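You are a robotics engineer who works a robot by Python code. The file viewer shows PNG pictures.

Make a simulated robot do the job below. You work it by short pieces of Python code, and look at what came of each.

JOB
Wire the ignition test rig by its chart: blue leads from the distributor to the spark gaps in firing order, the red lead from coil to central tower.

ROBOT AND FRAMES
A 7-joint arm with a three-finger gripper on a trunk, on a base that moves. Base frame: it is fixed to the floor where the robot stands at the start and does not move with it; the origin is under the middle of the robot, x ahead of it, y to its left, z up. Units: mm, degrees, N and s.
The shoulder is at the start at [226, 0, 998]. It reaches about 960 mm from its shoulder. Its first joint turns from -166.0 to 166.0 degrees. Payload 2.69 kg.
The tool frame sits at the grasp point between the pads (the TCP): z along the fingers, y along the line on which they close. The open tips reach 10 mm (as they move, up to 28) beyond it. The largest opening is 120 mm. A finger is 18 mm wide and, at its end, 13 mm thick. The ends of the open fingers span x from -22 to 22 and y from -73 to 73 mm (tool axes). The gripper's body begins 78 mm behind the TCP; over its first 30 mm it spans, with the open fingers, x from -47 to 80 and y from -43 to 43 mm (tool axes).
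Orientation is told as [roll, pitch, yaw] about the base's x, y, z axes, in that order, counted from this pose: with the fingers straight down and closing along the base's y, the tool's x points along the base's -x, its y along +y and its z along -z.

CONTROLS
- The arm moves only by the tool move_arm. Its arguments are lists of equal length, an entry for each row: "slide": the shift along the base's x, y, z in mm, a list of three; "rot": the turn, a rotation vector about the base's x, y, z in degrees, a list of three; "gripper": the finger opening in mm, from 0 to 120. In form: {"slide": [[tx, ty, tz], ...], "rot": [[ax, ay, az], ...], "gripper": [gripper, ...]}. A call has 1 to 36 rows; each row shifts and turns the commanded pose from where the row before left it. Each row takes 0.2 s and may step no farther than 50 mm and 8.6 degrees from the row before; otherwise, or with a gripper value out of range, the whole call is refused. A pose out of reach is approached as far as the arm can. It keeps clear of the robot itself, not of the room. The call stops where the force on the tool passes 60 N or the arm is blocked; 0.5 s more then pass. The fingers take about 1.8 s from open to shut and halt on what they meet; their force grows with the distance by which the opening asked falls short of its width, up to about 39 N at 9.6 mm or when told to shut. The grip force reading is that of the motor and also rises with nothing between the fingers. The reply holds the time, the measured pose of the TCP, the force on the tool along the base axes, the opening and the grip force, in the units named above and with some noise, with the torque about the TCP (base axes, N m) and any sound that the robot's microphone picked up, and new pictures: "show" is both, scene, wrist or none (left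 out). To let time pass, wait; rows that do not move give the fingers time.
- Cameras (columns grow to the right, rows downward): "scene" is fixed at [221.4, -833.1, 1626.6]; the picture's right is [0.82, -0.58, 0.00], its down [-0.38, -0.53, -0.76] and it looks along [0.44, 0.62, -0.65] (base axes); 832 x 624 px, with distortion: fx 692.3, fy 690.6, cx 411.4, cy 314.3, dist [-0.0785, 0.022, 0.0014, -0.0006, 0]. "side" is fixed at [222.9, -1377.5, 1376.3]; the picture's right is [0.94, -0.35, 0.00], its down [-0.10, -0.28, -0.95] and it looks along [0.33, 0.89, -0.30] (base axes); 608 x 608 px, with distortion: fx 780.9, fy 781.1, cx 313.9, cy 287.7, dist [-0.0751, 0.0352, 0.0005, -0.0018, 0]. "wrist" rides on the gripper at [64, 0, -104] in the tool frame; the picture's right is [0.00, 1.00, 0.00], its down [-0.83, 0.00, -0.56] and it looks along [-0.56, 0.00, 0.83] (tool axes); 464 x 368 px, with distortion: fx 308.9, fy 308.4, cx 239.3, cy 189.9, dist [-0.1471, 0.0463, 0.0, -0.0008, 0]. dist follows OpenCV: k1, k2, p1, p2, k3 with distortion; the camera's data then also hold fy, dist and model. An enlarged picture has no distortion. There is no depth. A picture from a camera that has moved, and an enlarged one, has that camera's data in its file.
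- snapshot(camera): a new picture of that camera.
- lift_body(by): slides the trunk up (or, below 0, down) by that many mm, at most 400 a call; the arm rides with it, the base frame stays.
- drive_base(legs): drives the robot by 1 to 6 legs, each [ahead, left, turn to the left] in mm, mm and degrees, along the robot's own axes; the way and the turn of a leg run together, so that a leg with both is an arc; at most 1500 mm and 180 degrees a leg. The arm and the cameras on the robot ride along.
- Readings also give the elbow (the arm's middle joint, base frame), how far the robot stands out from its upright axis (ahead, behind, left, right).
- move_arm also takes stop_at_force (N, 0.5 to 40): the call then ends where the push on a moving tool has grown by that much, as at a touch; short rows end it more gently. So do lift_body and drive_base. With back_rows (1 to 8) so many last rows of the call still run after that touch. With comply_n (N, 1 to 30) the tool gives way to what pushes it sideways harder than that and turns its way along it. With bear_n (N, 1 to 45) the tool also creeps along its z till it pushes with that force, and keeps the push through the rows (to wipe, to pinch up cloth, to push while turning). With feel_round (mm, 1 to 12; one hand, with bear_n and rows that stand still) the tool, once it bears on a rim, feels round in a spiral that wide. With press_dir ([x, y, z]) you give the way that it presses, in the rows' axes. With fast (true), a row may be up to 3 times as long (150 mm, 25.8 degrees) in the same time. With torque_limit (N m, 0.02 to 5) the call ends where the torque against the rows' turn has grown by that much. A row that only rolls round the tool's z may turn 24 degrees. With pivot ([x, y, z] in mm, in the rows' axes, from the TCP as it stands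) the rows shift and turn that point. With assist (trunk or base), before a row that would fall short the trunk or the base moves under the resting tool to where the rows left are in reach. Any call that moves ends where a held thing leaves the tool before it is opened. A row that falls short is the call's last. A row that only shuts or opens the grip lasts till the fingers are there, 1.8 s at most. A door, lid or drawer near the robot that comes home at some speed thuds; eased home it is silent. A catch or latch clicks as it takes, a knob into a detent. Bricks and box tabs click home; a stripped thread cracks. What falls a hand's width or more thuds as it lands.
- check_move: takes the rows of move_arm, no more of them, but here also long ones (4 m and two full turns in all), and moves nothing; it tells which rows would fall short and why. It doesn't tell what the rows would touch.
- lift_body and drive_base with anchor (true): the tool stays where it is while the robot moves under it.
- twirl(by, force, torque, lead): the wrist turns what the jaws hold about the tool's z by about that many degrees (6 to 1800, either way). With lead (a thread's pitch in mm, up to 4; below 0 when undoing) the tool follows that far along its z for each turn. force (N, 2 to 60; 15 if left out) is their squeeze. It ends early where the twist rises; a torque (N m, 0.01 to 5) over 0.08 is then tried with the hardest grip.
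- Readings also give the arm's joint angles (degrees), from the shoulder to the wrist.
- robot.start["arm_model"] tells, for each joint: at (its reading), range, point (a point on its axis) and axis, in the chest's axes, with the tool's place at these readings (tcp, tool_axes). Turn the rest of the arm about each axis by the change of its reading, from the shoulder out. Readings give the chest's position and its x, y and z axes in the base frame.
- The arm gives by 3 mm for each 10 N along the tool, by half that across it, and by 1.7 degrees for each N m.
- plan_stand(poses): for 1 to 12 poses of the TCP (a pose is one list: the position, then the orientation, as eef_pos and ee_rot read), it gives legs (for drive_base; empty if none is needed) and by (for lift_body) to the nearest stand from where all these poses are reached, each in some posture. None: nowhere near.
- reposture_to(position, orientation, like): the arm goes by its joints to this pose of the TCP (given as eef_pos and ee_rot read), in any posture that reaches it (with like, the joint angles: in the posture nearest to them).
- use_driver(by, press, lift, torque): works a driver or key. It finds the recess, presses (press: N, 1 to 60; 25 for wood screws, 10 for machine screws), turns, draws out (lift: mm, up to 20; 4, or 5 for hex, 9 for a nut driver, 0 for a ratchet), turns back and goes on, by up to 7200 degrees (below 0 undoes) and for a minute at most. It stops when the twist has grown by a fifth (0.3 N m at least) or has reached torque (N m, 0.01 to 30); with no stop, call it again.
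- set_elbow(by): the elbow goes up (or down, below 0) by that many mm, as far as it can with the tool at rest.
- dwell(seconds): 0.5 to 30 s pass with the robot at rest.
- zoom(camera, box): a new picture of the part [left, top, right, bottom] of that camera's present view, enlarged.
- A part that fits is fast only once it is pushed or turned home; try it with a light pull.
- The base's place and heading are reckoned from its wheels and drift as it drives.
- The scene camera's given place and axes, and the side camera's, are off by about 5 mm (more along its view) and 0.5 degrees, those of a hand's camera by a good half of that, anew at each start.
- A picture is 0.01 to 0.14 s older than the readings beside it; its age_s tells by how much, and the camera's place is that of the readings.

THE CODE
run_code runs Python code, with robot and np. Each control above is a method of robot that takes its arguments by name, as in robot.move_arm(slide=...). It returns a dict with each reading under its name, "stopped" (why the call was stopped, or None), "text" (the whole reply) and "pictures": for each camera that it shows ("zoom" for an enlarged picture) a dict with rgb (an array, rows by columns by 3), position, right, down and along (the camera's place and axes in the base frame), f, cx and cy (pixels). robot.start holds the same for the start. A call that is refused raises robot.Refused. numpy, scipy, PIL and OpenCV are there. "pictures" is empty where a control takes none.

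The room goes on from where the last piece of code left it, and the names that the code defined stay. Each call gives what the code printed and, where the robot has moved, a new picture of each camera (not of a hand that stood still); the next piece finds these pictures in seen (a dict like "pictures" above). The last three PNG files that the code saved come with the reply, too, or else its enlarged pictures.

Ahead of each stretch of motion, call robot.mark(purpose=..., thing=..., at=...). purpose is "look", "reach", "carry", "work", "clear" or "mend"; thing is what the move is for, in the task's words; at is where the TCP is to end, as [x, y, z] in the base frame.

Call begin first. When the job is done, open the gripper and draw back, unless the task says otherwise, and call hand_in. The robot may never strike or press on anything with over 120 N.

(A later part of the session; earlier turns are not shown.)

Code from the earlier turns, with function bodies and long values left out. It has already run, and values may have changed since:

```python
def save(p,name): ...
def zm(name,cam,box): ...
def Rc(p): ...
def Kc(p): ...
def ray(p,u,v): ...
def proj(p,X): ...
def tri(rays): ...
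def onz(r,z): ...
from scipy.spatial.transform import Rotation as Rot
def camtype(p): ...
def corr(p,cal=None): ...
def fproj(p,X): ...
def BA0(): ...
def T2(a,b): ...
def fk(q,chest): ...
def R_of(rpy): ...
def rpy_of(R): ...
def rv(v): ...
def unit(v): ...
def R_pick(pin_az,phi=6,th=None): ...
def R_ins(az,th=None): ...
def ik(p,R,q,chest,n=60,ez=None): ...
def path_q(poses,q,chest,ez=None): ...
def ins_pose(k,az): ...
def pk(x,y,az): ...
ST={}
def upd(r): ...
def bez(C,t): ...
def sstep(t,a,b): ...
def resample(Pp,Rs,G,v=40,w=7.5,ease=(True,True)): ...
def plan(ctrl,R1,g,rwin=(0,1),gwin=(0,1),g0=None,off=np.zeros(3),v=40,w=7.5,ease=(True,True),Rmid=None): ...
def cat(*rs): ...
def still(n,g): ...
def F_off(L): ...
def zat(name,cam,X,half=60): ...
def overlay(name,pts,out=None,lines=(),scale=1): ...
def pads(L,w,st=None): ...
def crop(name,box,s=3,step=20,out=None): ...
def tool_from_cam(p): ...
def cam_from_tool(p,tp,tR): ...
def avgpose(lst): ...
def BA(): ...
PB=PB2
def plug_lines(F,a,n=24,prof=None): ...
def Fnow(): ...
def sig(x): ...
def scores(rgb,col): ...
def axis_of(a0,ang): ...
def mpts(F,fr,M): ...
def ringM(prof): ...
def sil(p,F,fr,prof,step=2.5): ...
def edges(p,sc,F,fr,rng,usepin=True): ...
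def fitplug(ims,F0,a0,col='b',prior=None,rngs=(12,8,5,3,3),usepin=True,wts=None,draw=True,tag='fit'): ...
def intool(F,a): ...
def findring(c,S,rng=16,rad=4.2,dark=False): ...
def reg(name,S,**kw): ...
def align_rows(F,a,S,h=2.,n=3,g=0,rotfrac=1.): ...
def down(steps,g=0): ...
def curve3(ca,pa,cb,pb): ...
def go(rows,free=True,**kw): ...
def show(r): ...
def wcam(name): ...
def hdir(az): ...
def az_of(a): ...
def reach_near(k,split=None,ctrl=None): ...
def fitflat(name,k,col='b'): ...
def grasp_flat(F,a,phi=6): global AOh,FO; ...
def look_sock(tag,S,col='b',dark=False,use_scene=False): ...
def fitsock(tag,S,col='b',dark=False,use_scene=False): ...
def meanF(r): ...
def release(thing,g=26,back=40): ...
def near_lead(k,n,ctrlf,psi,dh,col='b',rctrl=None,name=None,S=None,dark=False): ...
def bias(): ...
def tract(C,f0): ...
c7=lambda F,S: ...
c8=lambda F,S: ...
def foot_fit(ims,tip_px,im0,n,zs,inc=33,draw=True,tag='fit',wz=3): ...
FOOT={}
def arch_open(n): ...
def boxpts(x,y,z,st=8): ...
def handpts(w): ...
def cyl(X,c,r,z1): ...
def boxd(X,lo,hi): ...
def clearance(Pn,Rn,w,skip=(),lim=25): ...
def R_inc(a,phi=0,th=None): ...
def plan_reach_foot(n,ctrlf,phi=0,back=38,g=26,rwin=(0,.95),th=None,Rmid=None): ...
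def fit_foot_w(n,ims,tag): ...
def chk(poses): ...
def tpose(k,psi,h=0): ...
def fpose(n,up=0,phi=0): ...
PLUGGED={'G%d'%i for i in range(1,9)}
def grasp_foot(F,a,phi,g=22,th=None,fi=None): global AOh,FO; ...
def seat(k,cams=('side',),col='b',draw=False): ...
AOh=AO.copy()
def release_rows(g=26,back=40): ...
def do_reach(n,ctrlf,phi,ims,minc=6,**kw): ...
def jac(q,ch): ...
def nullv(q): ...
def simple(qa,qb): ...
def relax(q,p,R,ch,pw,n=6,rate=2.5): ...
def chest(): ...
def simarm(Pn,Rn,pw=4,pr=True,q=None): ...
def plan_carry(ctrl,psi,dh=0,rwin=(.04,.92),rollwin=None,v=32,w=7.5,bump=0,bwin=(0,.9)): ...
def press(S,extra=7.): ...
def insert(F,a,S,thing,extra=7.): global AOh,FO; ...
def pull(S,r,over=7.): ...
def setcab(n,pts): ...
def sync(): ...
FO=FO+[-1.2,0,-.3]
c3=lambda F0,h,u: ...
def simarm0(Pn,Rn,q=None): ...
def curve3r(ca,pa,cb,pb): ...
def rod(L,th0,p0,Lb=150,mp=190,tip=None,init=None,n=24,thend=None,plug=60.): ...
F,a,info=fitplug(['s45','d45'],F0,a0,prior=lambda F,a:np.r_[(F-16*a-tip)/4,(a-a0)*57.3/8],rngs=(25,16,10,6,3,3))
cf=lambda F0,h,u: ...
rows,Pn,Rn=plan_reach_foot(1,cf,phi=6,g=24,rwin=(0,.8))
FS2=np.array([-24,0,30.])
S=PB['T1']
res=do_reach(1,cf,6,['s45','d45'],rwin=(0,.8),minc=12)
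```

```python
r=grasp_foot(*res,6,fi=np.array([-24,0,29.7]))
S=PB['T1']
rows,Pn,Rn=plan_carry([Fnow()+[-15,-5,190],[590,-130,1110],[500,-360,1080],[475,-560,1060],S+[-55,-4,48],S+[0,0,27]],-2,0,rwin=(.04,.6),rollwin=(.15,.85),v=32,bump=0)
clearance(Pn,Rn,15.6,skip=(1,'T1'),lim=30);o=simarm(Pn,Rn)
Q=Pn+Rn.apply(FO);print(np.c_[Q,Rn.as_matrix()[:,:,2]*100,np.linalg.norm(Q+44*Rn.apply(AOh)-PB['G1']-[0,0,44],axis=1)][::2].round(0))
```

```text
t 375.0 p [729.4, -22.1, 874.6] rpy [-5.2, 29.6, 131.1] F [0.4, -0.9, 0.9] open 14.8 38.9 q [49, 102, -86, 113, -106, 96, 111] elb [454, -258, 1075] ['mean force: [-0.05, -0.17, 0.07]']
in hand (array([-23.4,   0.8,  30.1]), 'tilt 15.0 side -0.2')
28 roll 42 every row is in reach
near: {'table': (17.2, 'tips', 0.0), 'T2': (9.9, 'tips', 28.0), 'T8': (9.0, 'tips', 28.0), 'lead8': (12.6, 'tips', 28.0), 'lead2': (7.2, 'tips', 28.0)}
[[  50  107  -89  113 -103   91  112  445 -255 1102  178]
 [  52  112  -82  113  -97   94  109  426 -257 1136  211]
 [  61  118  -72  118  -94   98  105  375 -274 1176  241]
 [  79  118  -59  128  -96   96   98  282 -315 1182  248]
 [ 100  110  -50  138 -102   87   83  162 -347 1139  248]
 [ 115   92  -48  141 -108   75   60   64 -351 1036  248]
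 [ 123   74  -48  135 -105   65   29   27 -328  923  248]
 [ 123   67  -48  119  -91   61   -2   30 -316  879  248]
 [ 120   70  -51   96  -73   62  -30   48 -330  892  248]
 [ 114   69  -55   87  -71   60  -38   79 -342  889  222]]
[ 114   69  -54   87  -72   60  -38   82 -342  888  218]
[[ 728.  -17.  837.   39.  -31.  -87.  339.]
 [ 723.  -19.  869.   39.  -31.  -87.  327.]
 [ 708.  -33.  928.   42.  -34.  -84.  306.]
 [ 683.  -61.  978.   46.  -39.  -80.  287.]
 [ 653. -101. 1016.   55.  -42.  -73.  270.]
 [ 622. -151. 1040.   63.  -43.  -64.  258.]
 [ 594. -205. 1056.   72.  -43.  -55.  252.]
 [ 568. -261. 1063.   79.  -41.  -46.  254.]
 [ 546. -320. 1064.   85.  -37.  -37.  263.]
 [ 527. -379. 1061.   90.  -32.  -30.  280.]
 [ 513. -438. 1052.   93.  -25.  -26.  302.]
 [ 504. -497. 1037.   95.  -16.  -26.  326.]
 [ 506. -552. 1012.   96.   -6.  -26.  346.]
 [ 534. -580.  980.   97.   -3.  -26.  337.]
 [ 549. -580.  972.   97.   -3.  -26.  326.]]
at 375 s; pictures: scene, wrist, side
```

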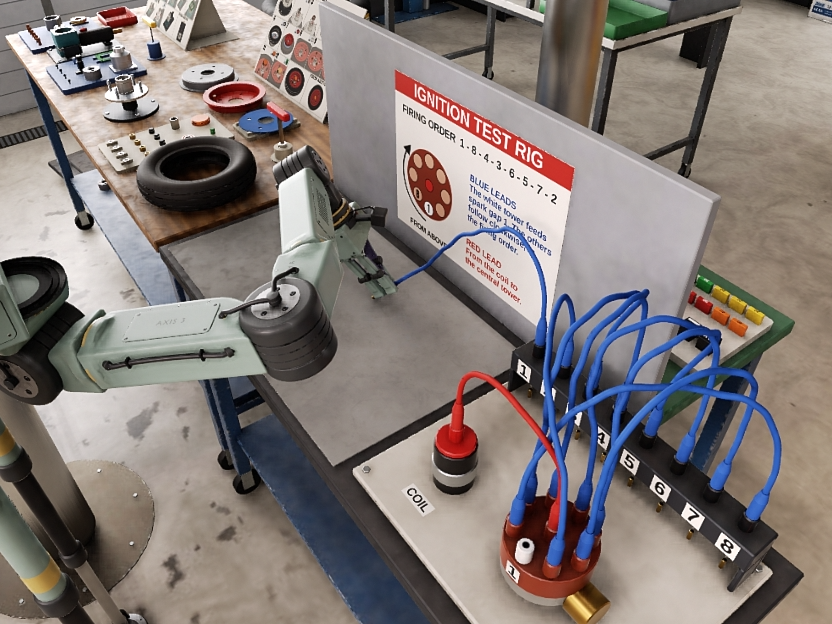

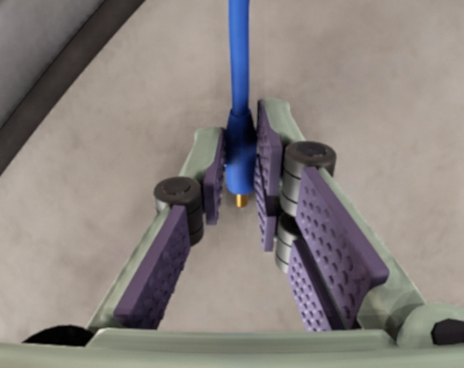

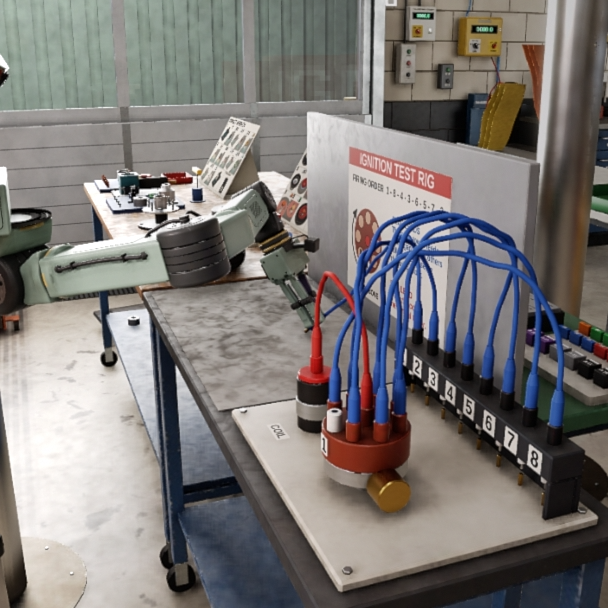

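```python
robot.mark(purpose='carry',thing='blue lead from spark gap 1 to the white tower',at=(Pn[-1]-[0,0,27]).tolist());r=go(rows)
if not r['stopped']: res=look_sock('t1',S,dark=True,use_scene=True)
```

```text
t 381.1 p [526.1, -580.4, 1003.2] rpy [-1.0, 74.9, 176.8] F [-0.2, 0.3, 0.2] open 14.8 38.8 q [107, 62, -41, 88, -84, 69, -35] elb [122, -340, 852] 
wt1 (374, 464, 3) 706.9 230.1 222.4
wrist ring [226.2 284.8] shift [ 0.9 -0.1  0.6] 141
wrist+grasp (array([-23.3,   0.5,  30.5]), 'tilt 14.2 side -0.1') [ 0.7 -1.9 11.7] [ 0.9 -0.1 57.3] {'n': [147], 'med': 1.02}
both (array([-24.2,   0.4,  31.6]), 'tilt 14.4 side -0.4') tip-socket [ 1.5 -2.  10.6] lean [ 0.7  0.2 57.3] {'n': [154, 141, 44], 'med': 0.69}
at 382 s; pictures: scene, wrist, side, dt1.png, st1.png, fit.png
```

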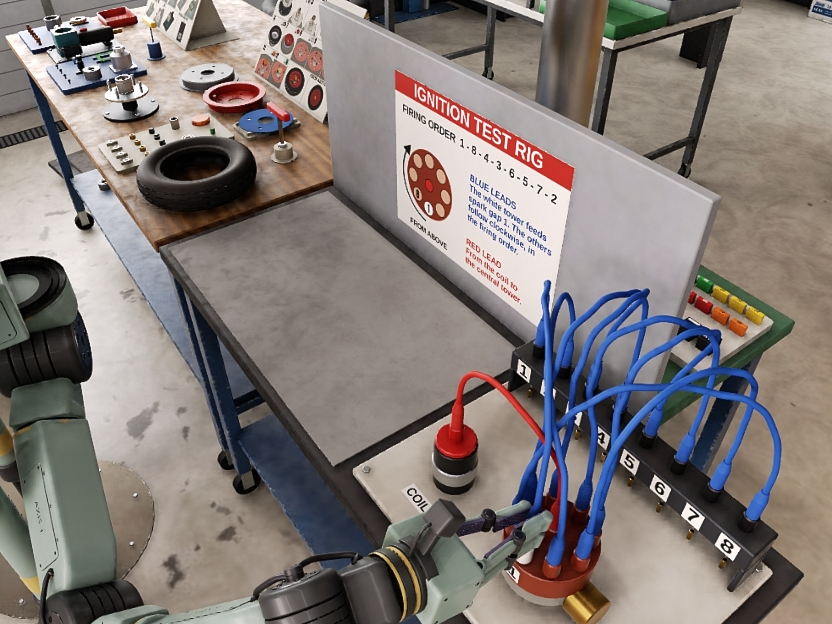

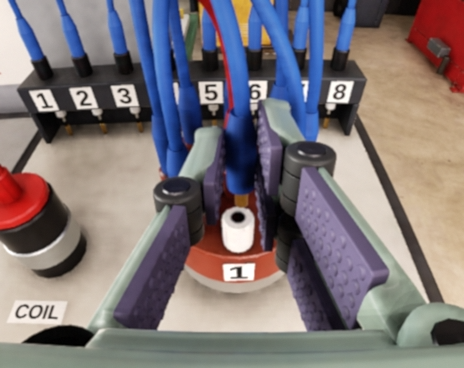

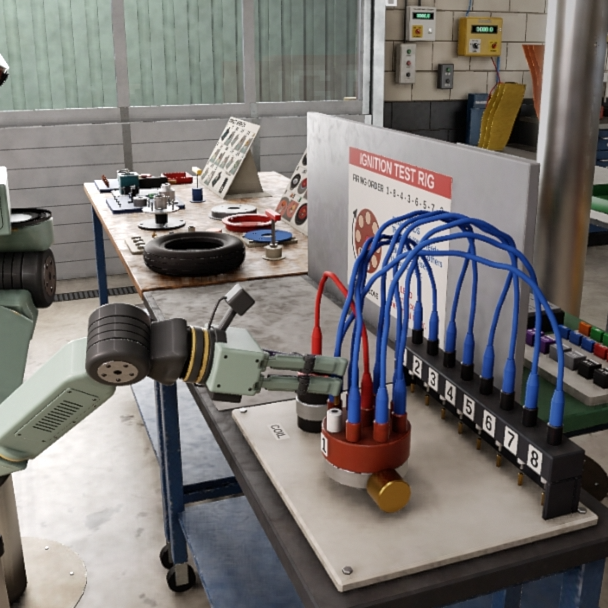

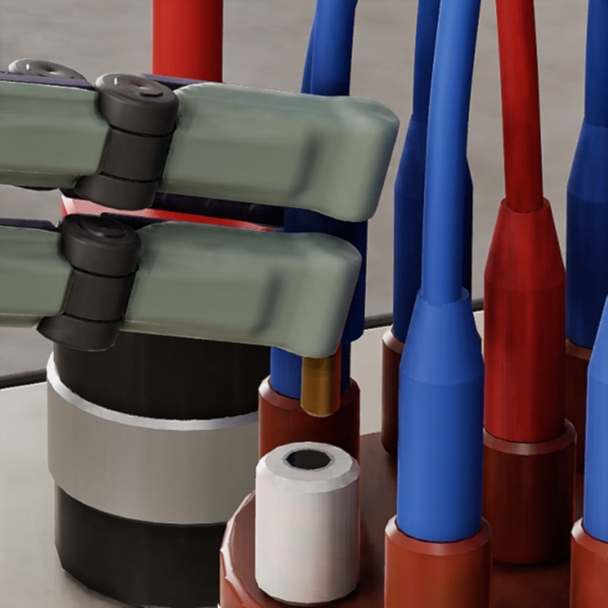

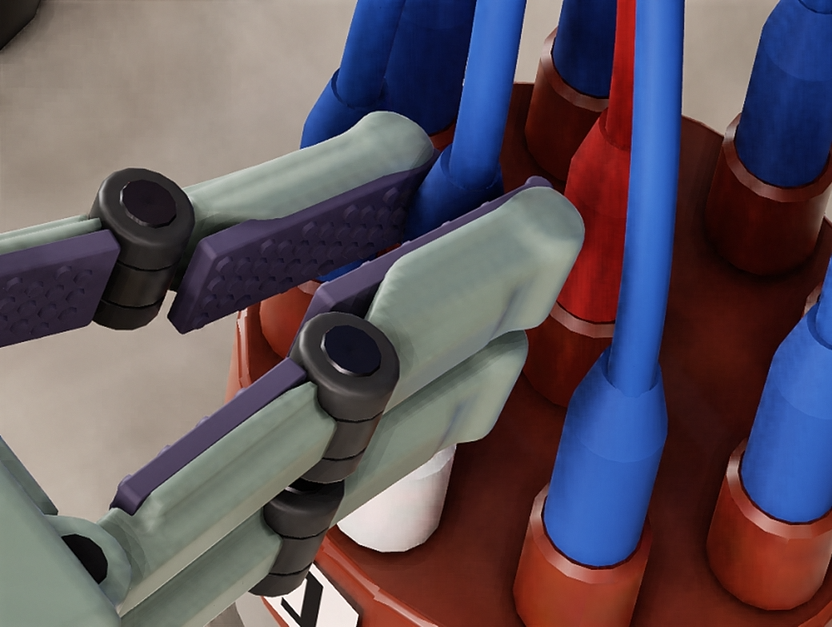

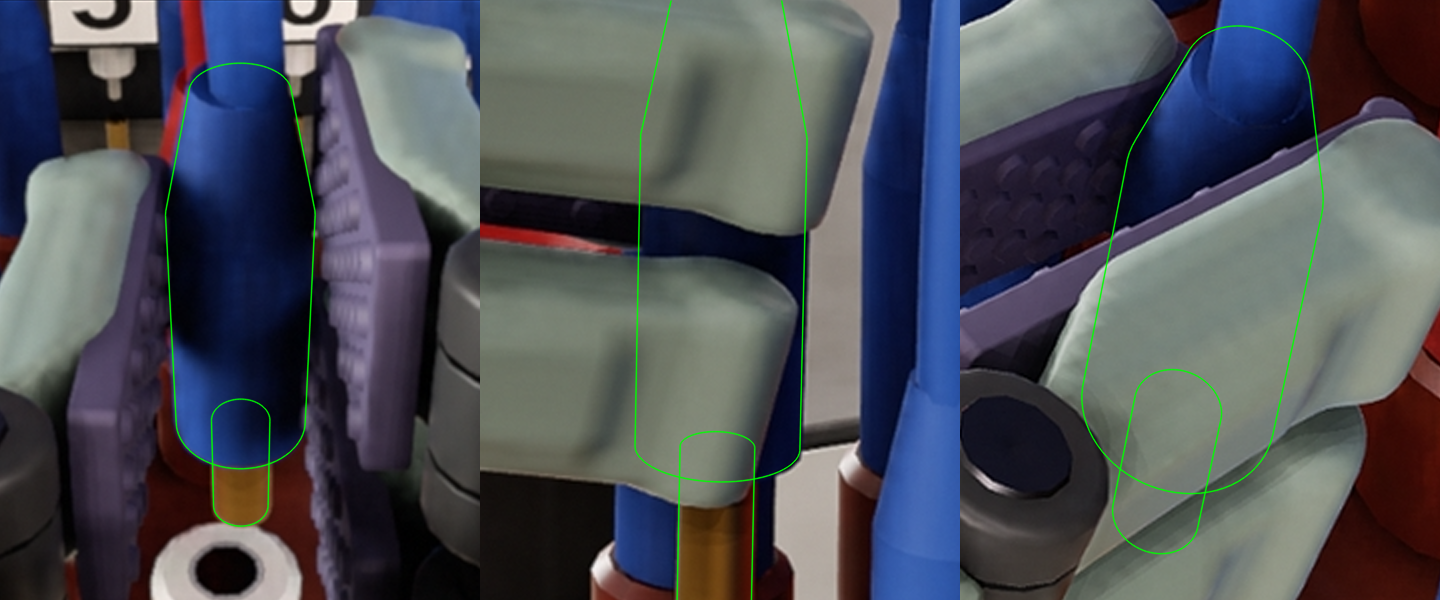

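```python
ok=insert(res[0],res[1],S+bias()*.5,'blue lead 1 into the white tower');print(ok)
zat('dt1b','side',S+[0,0,20],half=45);zm('wt1b','wrist',[150,90,330,260])
```

```text
t 383.6 p [523.8, -577.3, 988.5] rpy [-1.1, 75.9, 176.7] F [0.8, 0.5, 2.4] open 14.8 38.9 q [107, 59, -42, 89, -84, 69, -37] elb [121, -331, 838] 
 depth [ 0.6  0.3 12.2]
t 385.6 p [523.1, -577.6, 975.9] rpy [-0.2, 76.5, 177.6] F [0.6, -1.1, 13.4] open 14.8 38.5 q [108, 57, -42, 89, -84, 68, -38] elb [120, -329, 825] ['heard: snap']
 depth [-0.1 -0.6 -0. ]
t 386.7 p [523.4, -578.3, 976.7] rpy [-1.5, 75.8, 176.5] F [-1.8, -1.0, 2.6] open 14.8 38.7 q [108, 58, -42, 89, -84, 68, -38] elb [122, -327, 829] ['mean force: [-1.14, -0.54, 2.69]']
t 387.8 p [523.7, -578.5, 977.0] rpy [-1.6, 75.2, 176.1] F [-0.9, -0.3, -6.2] open 14.8 38.6 q [108, 58, -42, 89, -84, 69, -37] elb [120, -328, 833] ['mean force: [-0.87, -0.09, -4.5]']
 pull -4.5 rose 0.2
True
wt1b (374, 464, 3) 661.0 230.1 220.4
at 388 s; pictures: scene, wrist, side, dt1b.png, wt1b.png
```

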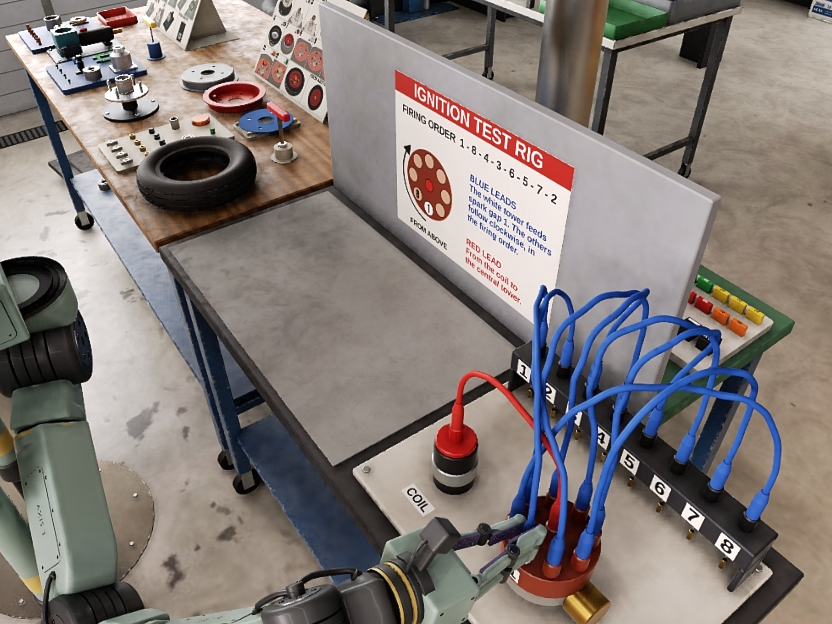

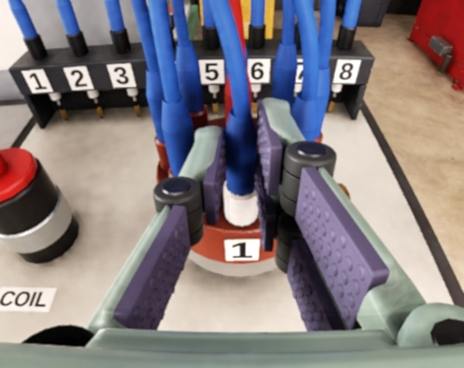

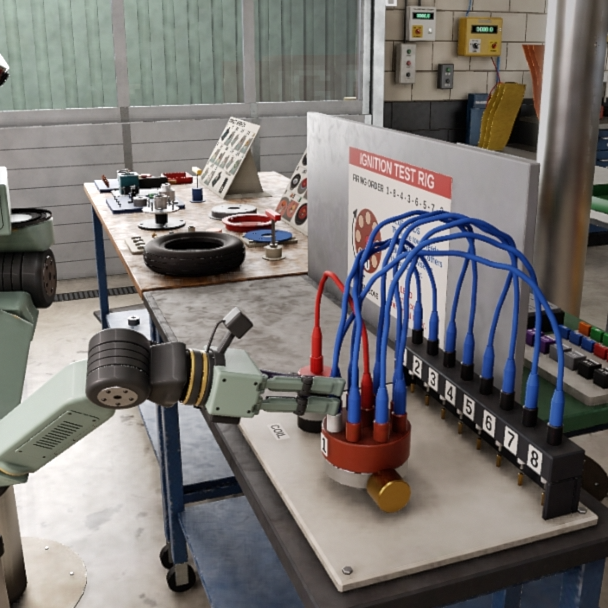

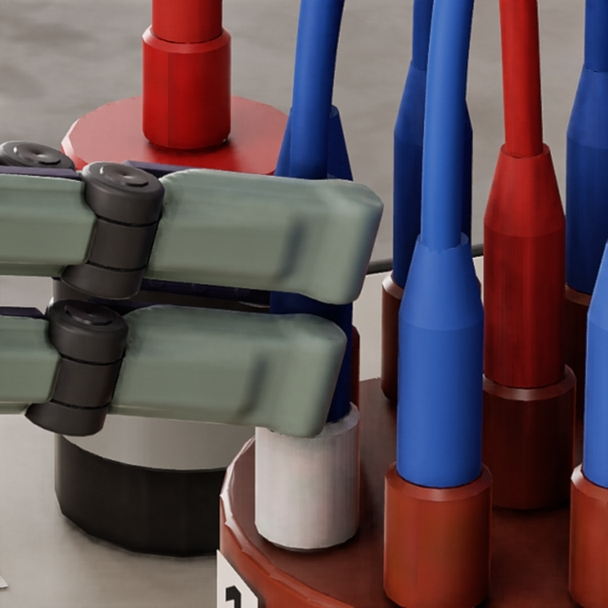

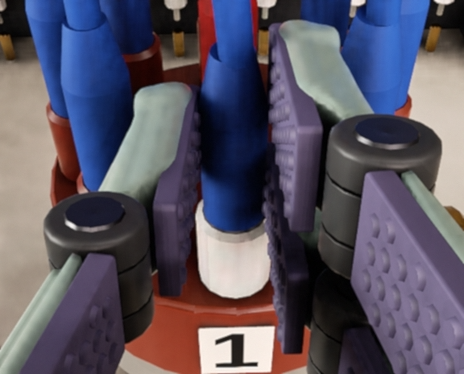

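```python
z=ST['R'][:,2];h=-unit([z[0],z[1],0]);dz=float(np.clip(ST['r']['force'][2]/2.4,-5.5,0))
st=[(8,1,20),(20,4,20),(32,10,34),(36,15,55),(28,14,72),(12,7,80)]
rows=dict(slide=[[0,0,dz*.8],[0,0,0],[0,0,0]]+[(h*a_+[0,0,b_]).tolist() for a_,b_,c_ in st],rot=[[0,0,0]]*9,gripper=[0,20,20]+[c_ for _,_,c_ in st])
t_=robot.check_move(**rows)['text'];print(t_)
if 'every row' in t_:
    robot.mark(purpose='clear',thing='blue lead 1',at=(ST['p']+np.sum(rows['slide'],0)).tolist());r=go(rows,free=False);PLUGGED.add('T1')
    zm('sF','scene',[420,270,800,620]);zat('dF','side',PB['TC']+[0,0,10],half=52);zm('dG','side',[400,290,590,480])
```

```text
every row is in reach
t 390.2 p [387.6, -572.2, 1028.0] rpy [-1.1, 75.5, 177.0] F [0.3, -0.1, 0.4] open 79.8 0.0 q [118, 61, -35, 91, -76, 81, -37] elb [61, -316, 844] 
sF (627, 832, 3) 1195.6 68.1 79.1
dG (608, 608, 3) 2446.2 -270.3 -5.0
at 390 s; pictures: scene, wrist, side, sF.png, dF.png, dG.png
```

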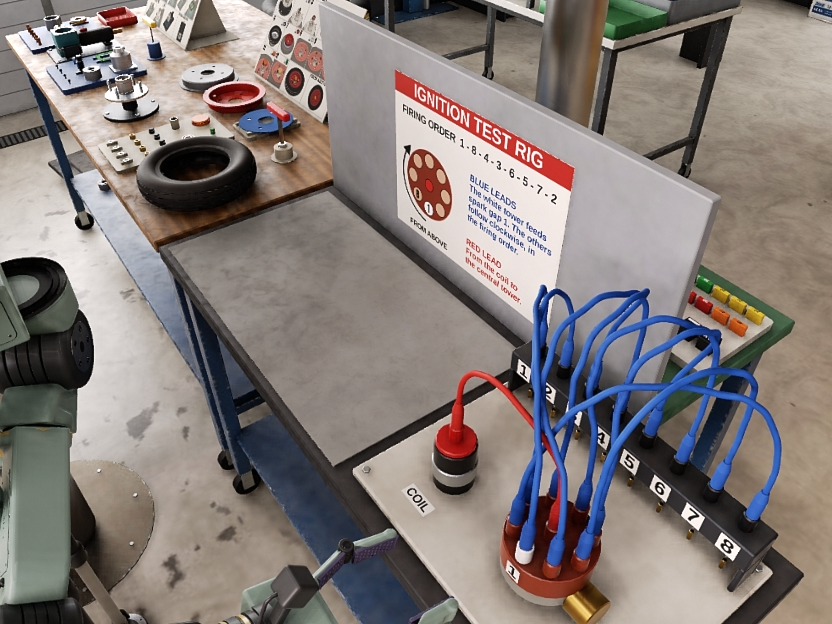

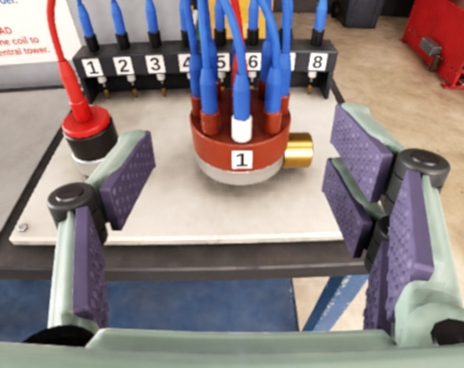

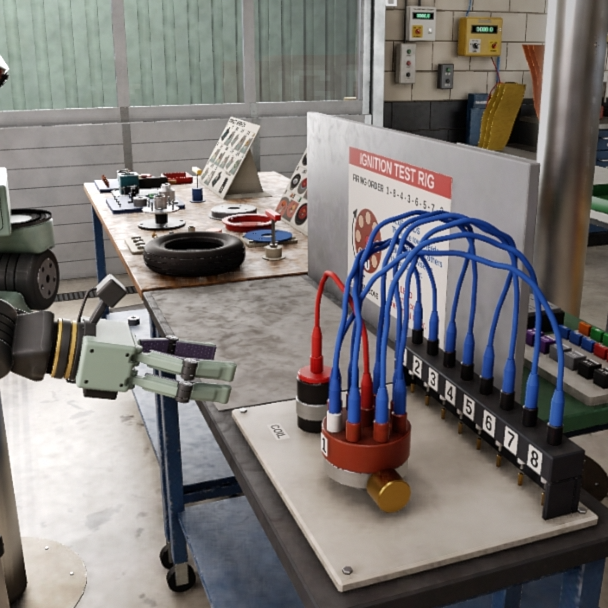

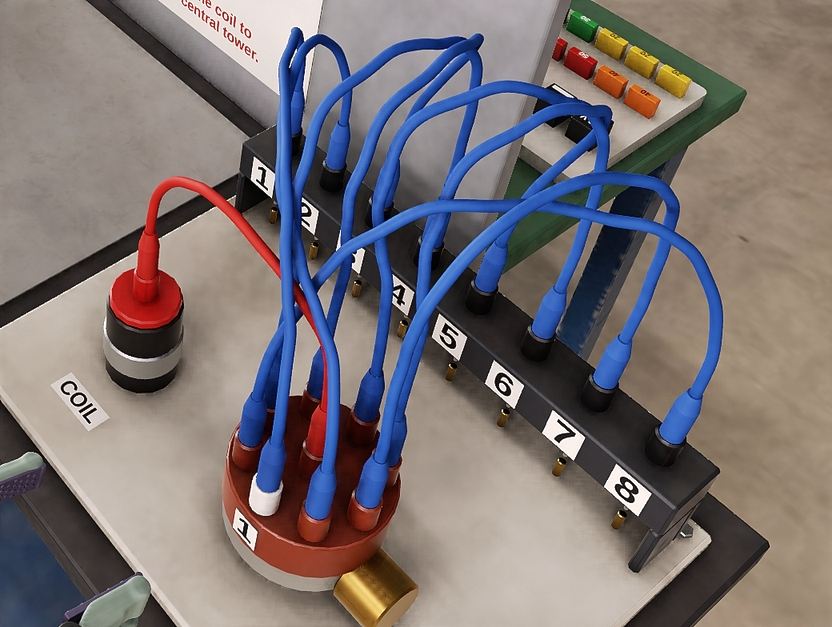

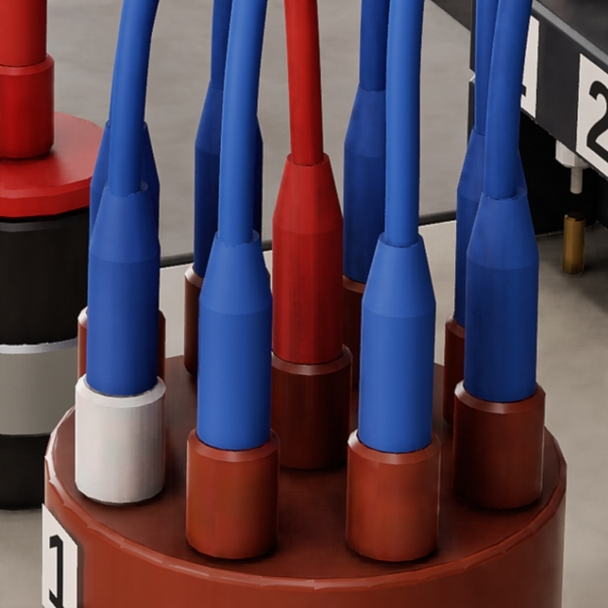

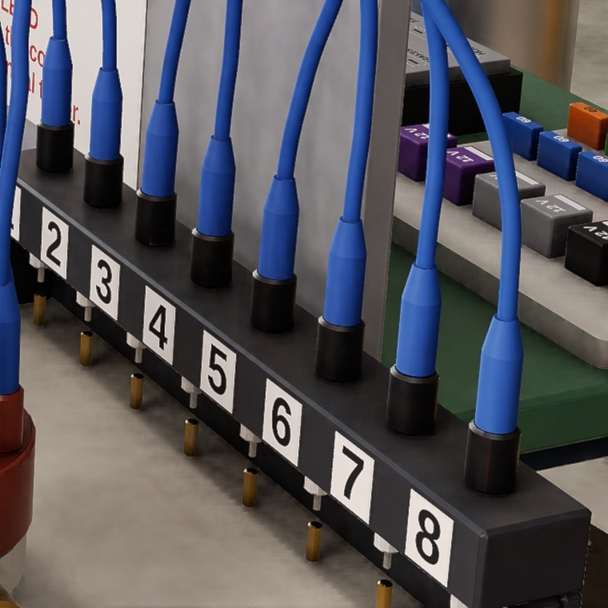

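```python
for k in ['G%d'%i for i in range(1,9)]+['T1','T2','T7','T5']: seat(k)
for k in ['T8','T4','T3','T6']: seat(k,cams=('side','scene'))
seat('TC',col='r');seat('CO',col='r')
zm('chart','scene',[385,60,585,330]);zat('sT','scene',PB['TC']+[0,0,10],half=55);zm('wF','wrist',[170,50,310,170])
c=PB['TC']
print({k:round(float((180-np.degrees(np.arctan2(*(PB[k]-c)[[1,0]])))%360)) for k in ['T1','T8','T4','T3','T6','T5','T7','T2']})
```

```text
G1 boot above socket -0.1 lean [-1.6 -2.1] {'n': [229], 'med': 0.96}
G2 boot above socket -0.5 lean [-0.2 -1.5] {'n': [240], 'med': 1.23}
G3 boot above socket -0.4 lean [ 0.2 -3.5] {'n': [248], 'med': 0.77}
G4 boot above socket -0.1 lean [-0.8 -3.4] {'n': [255], 'med': 0.65}
G5 boot above socket -0.5 lean [-0.7 -3.7] {'n': [262], 'med': 0.6}
G6 boot above socket -0.4 lean [-1.3 -2.8] {'n': [267], 'med': 0.45}
G7 boot above socket -0.1 lean [-0.4 -0.8] {'n': [247], 'med': 0.2}
G8 boot above socket -0.4 lean [-0.6 -0.8] {'n': [250], 'med': 0.18}
T1 boot above socket -0.2 lean [1.1 0.3] {'n': [241], 'med': 0.47}
T2 boot above socket -0.1 lean [-0.5 -1.1] {'n': [276], 'med': 0.68}
T7 boot above socket -0.2 lean [-1.2 -2.6] {'n': [273], 'med': 0.45}
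T5 boot above socket -0.3 lean [-0.2  1. ] {'n': [209], 'med': 0.36}
T8 boot above socket -0.2 lean [ 0.4 -0.7] {'n': [260, 195], 'med': 0.83}
T4 boot above socket 0.0 lean [-2.  -4.1] {'n': [188, 25], 'med': 0.33}
T3 boot above socket -0.1 lean [0.1 0.5] {'n': [142, 106], 'med': 0.43}
T6 boot above socket -0.4 lean [0.4 1. ] {'n': [193, 217], 'med': 0.58}
TC boot above socket -0.7 lean [-1.9 -1.8] {'n': [223], 'med': 0.19}
CO boot above socket -1.5 lean [ 0.4 -0.3] {'n': [230], 'med': 0.38}
chart (627, 832, 3) 1578.1 244.9 591.3
wF (374, 464, 3) 918.7 229.4 433.0
{'T1': 0, 'T8': 45, 'T4': 90, 'T3': 135, 'T6': 180, 'T5': 225, 'T7': 270, 'T2': 315}
at 390 s; pictures: chart.png, sT.png, wF.png
```

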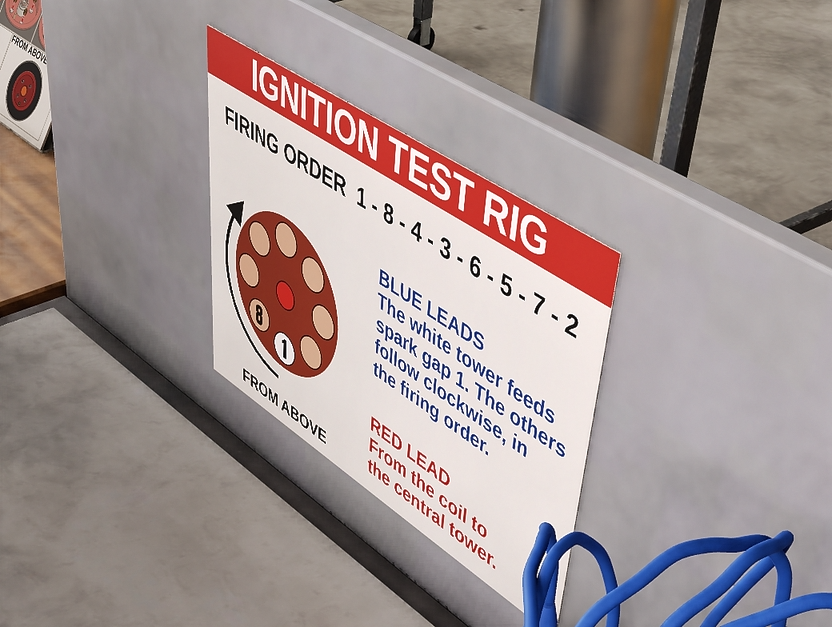

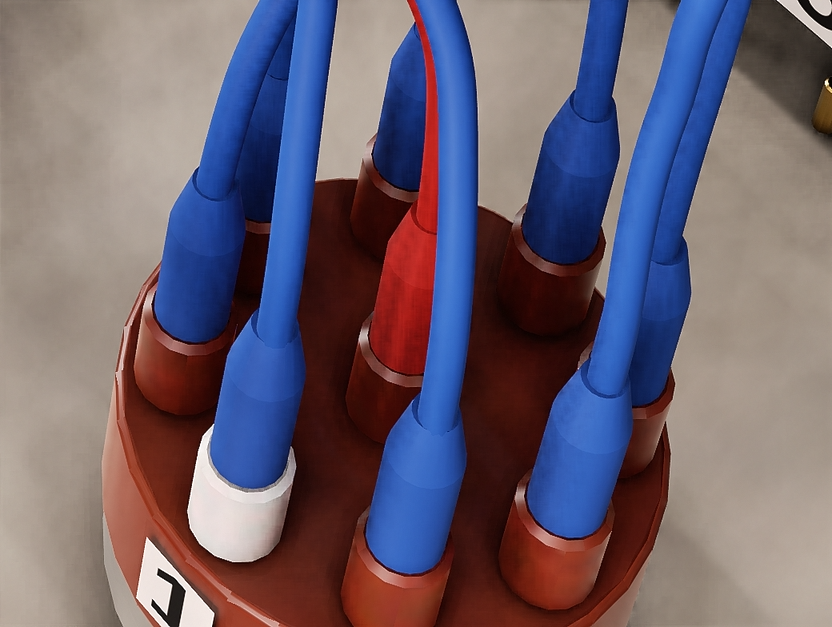

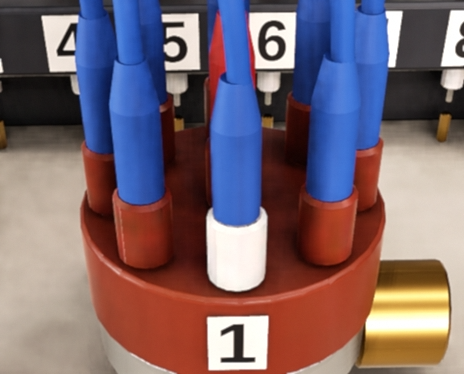

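Request:
hand_in()

```text
Handed in.
```

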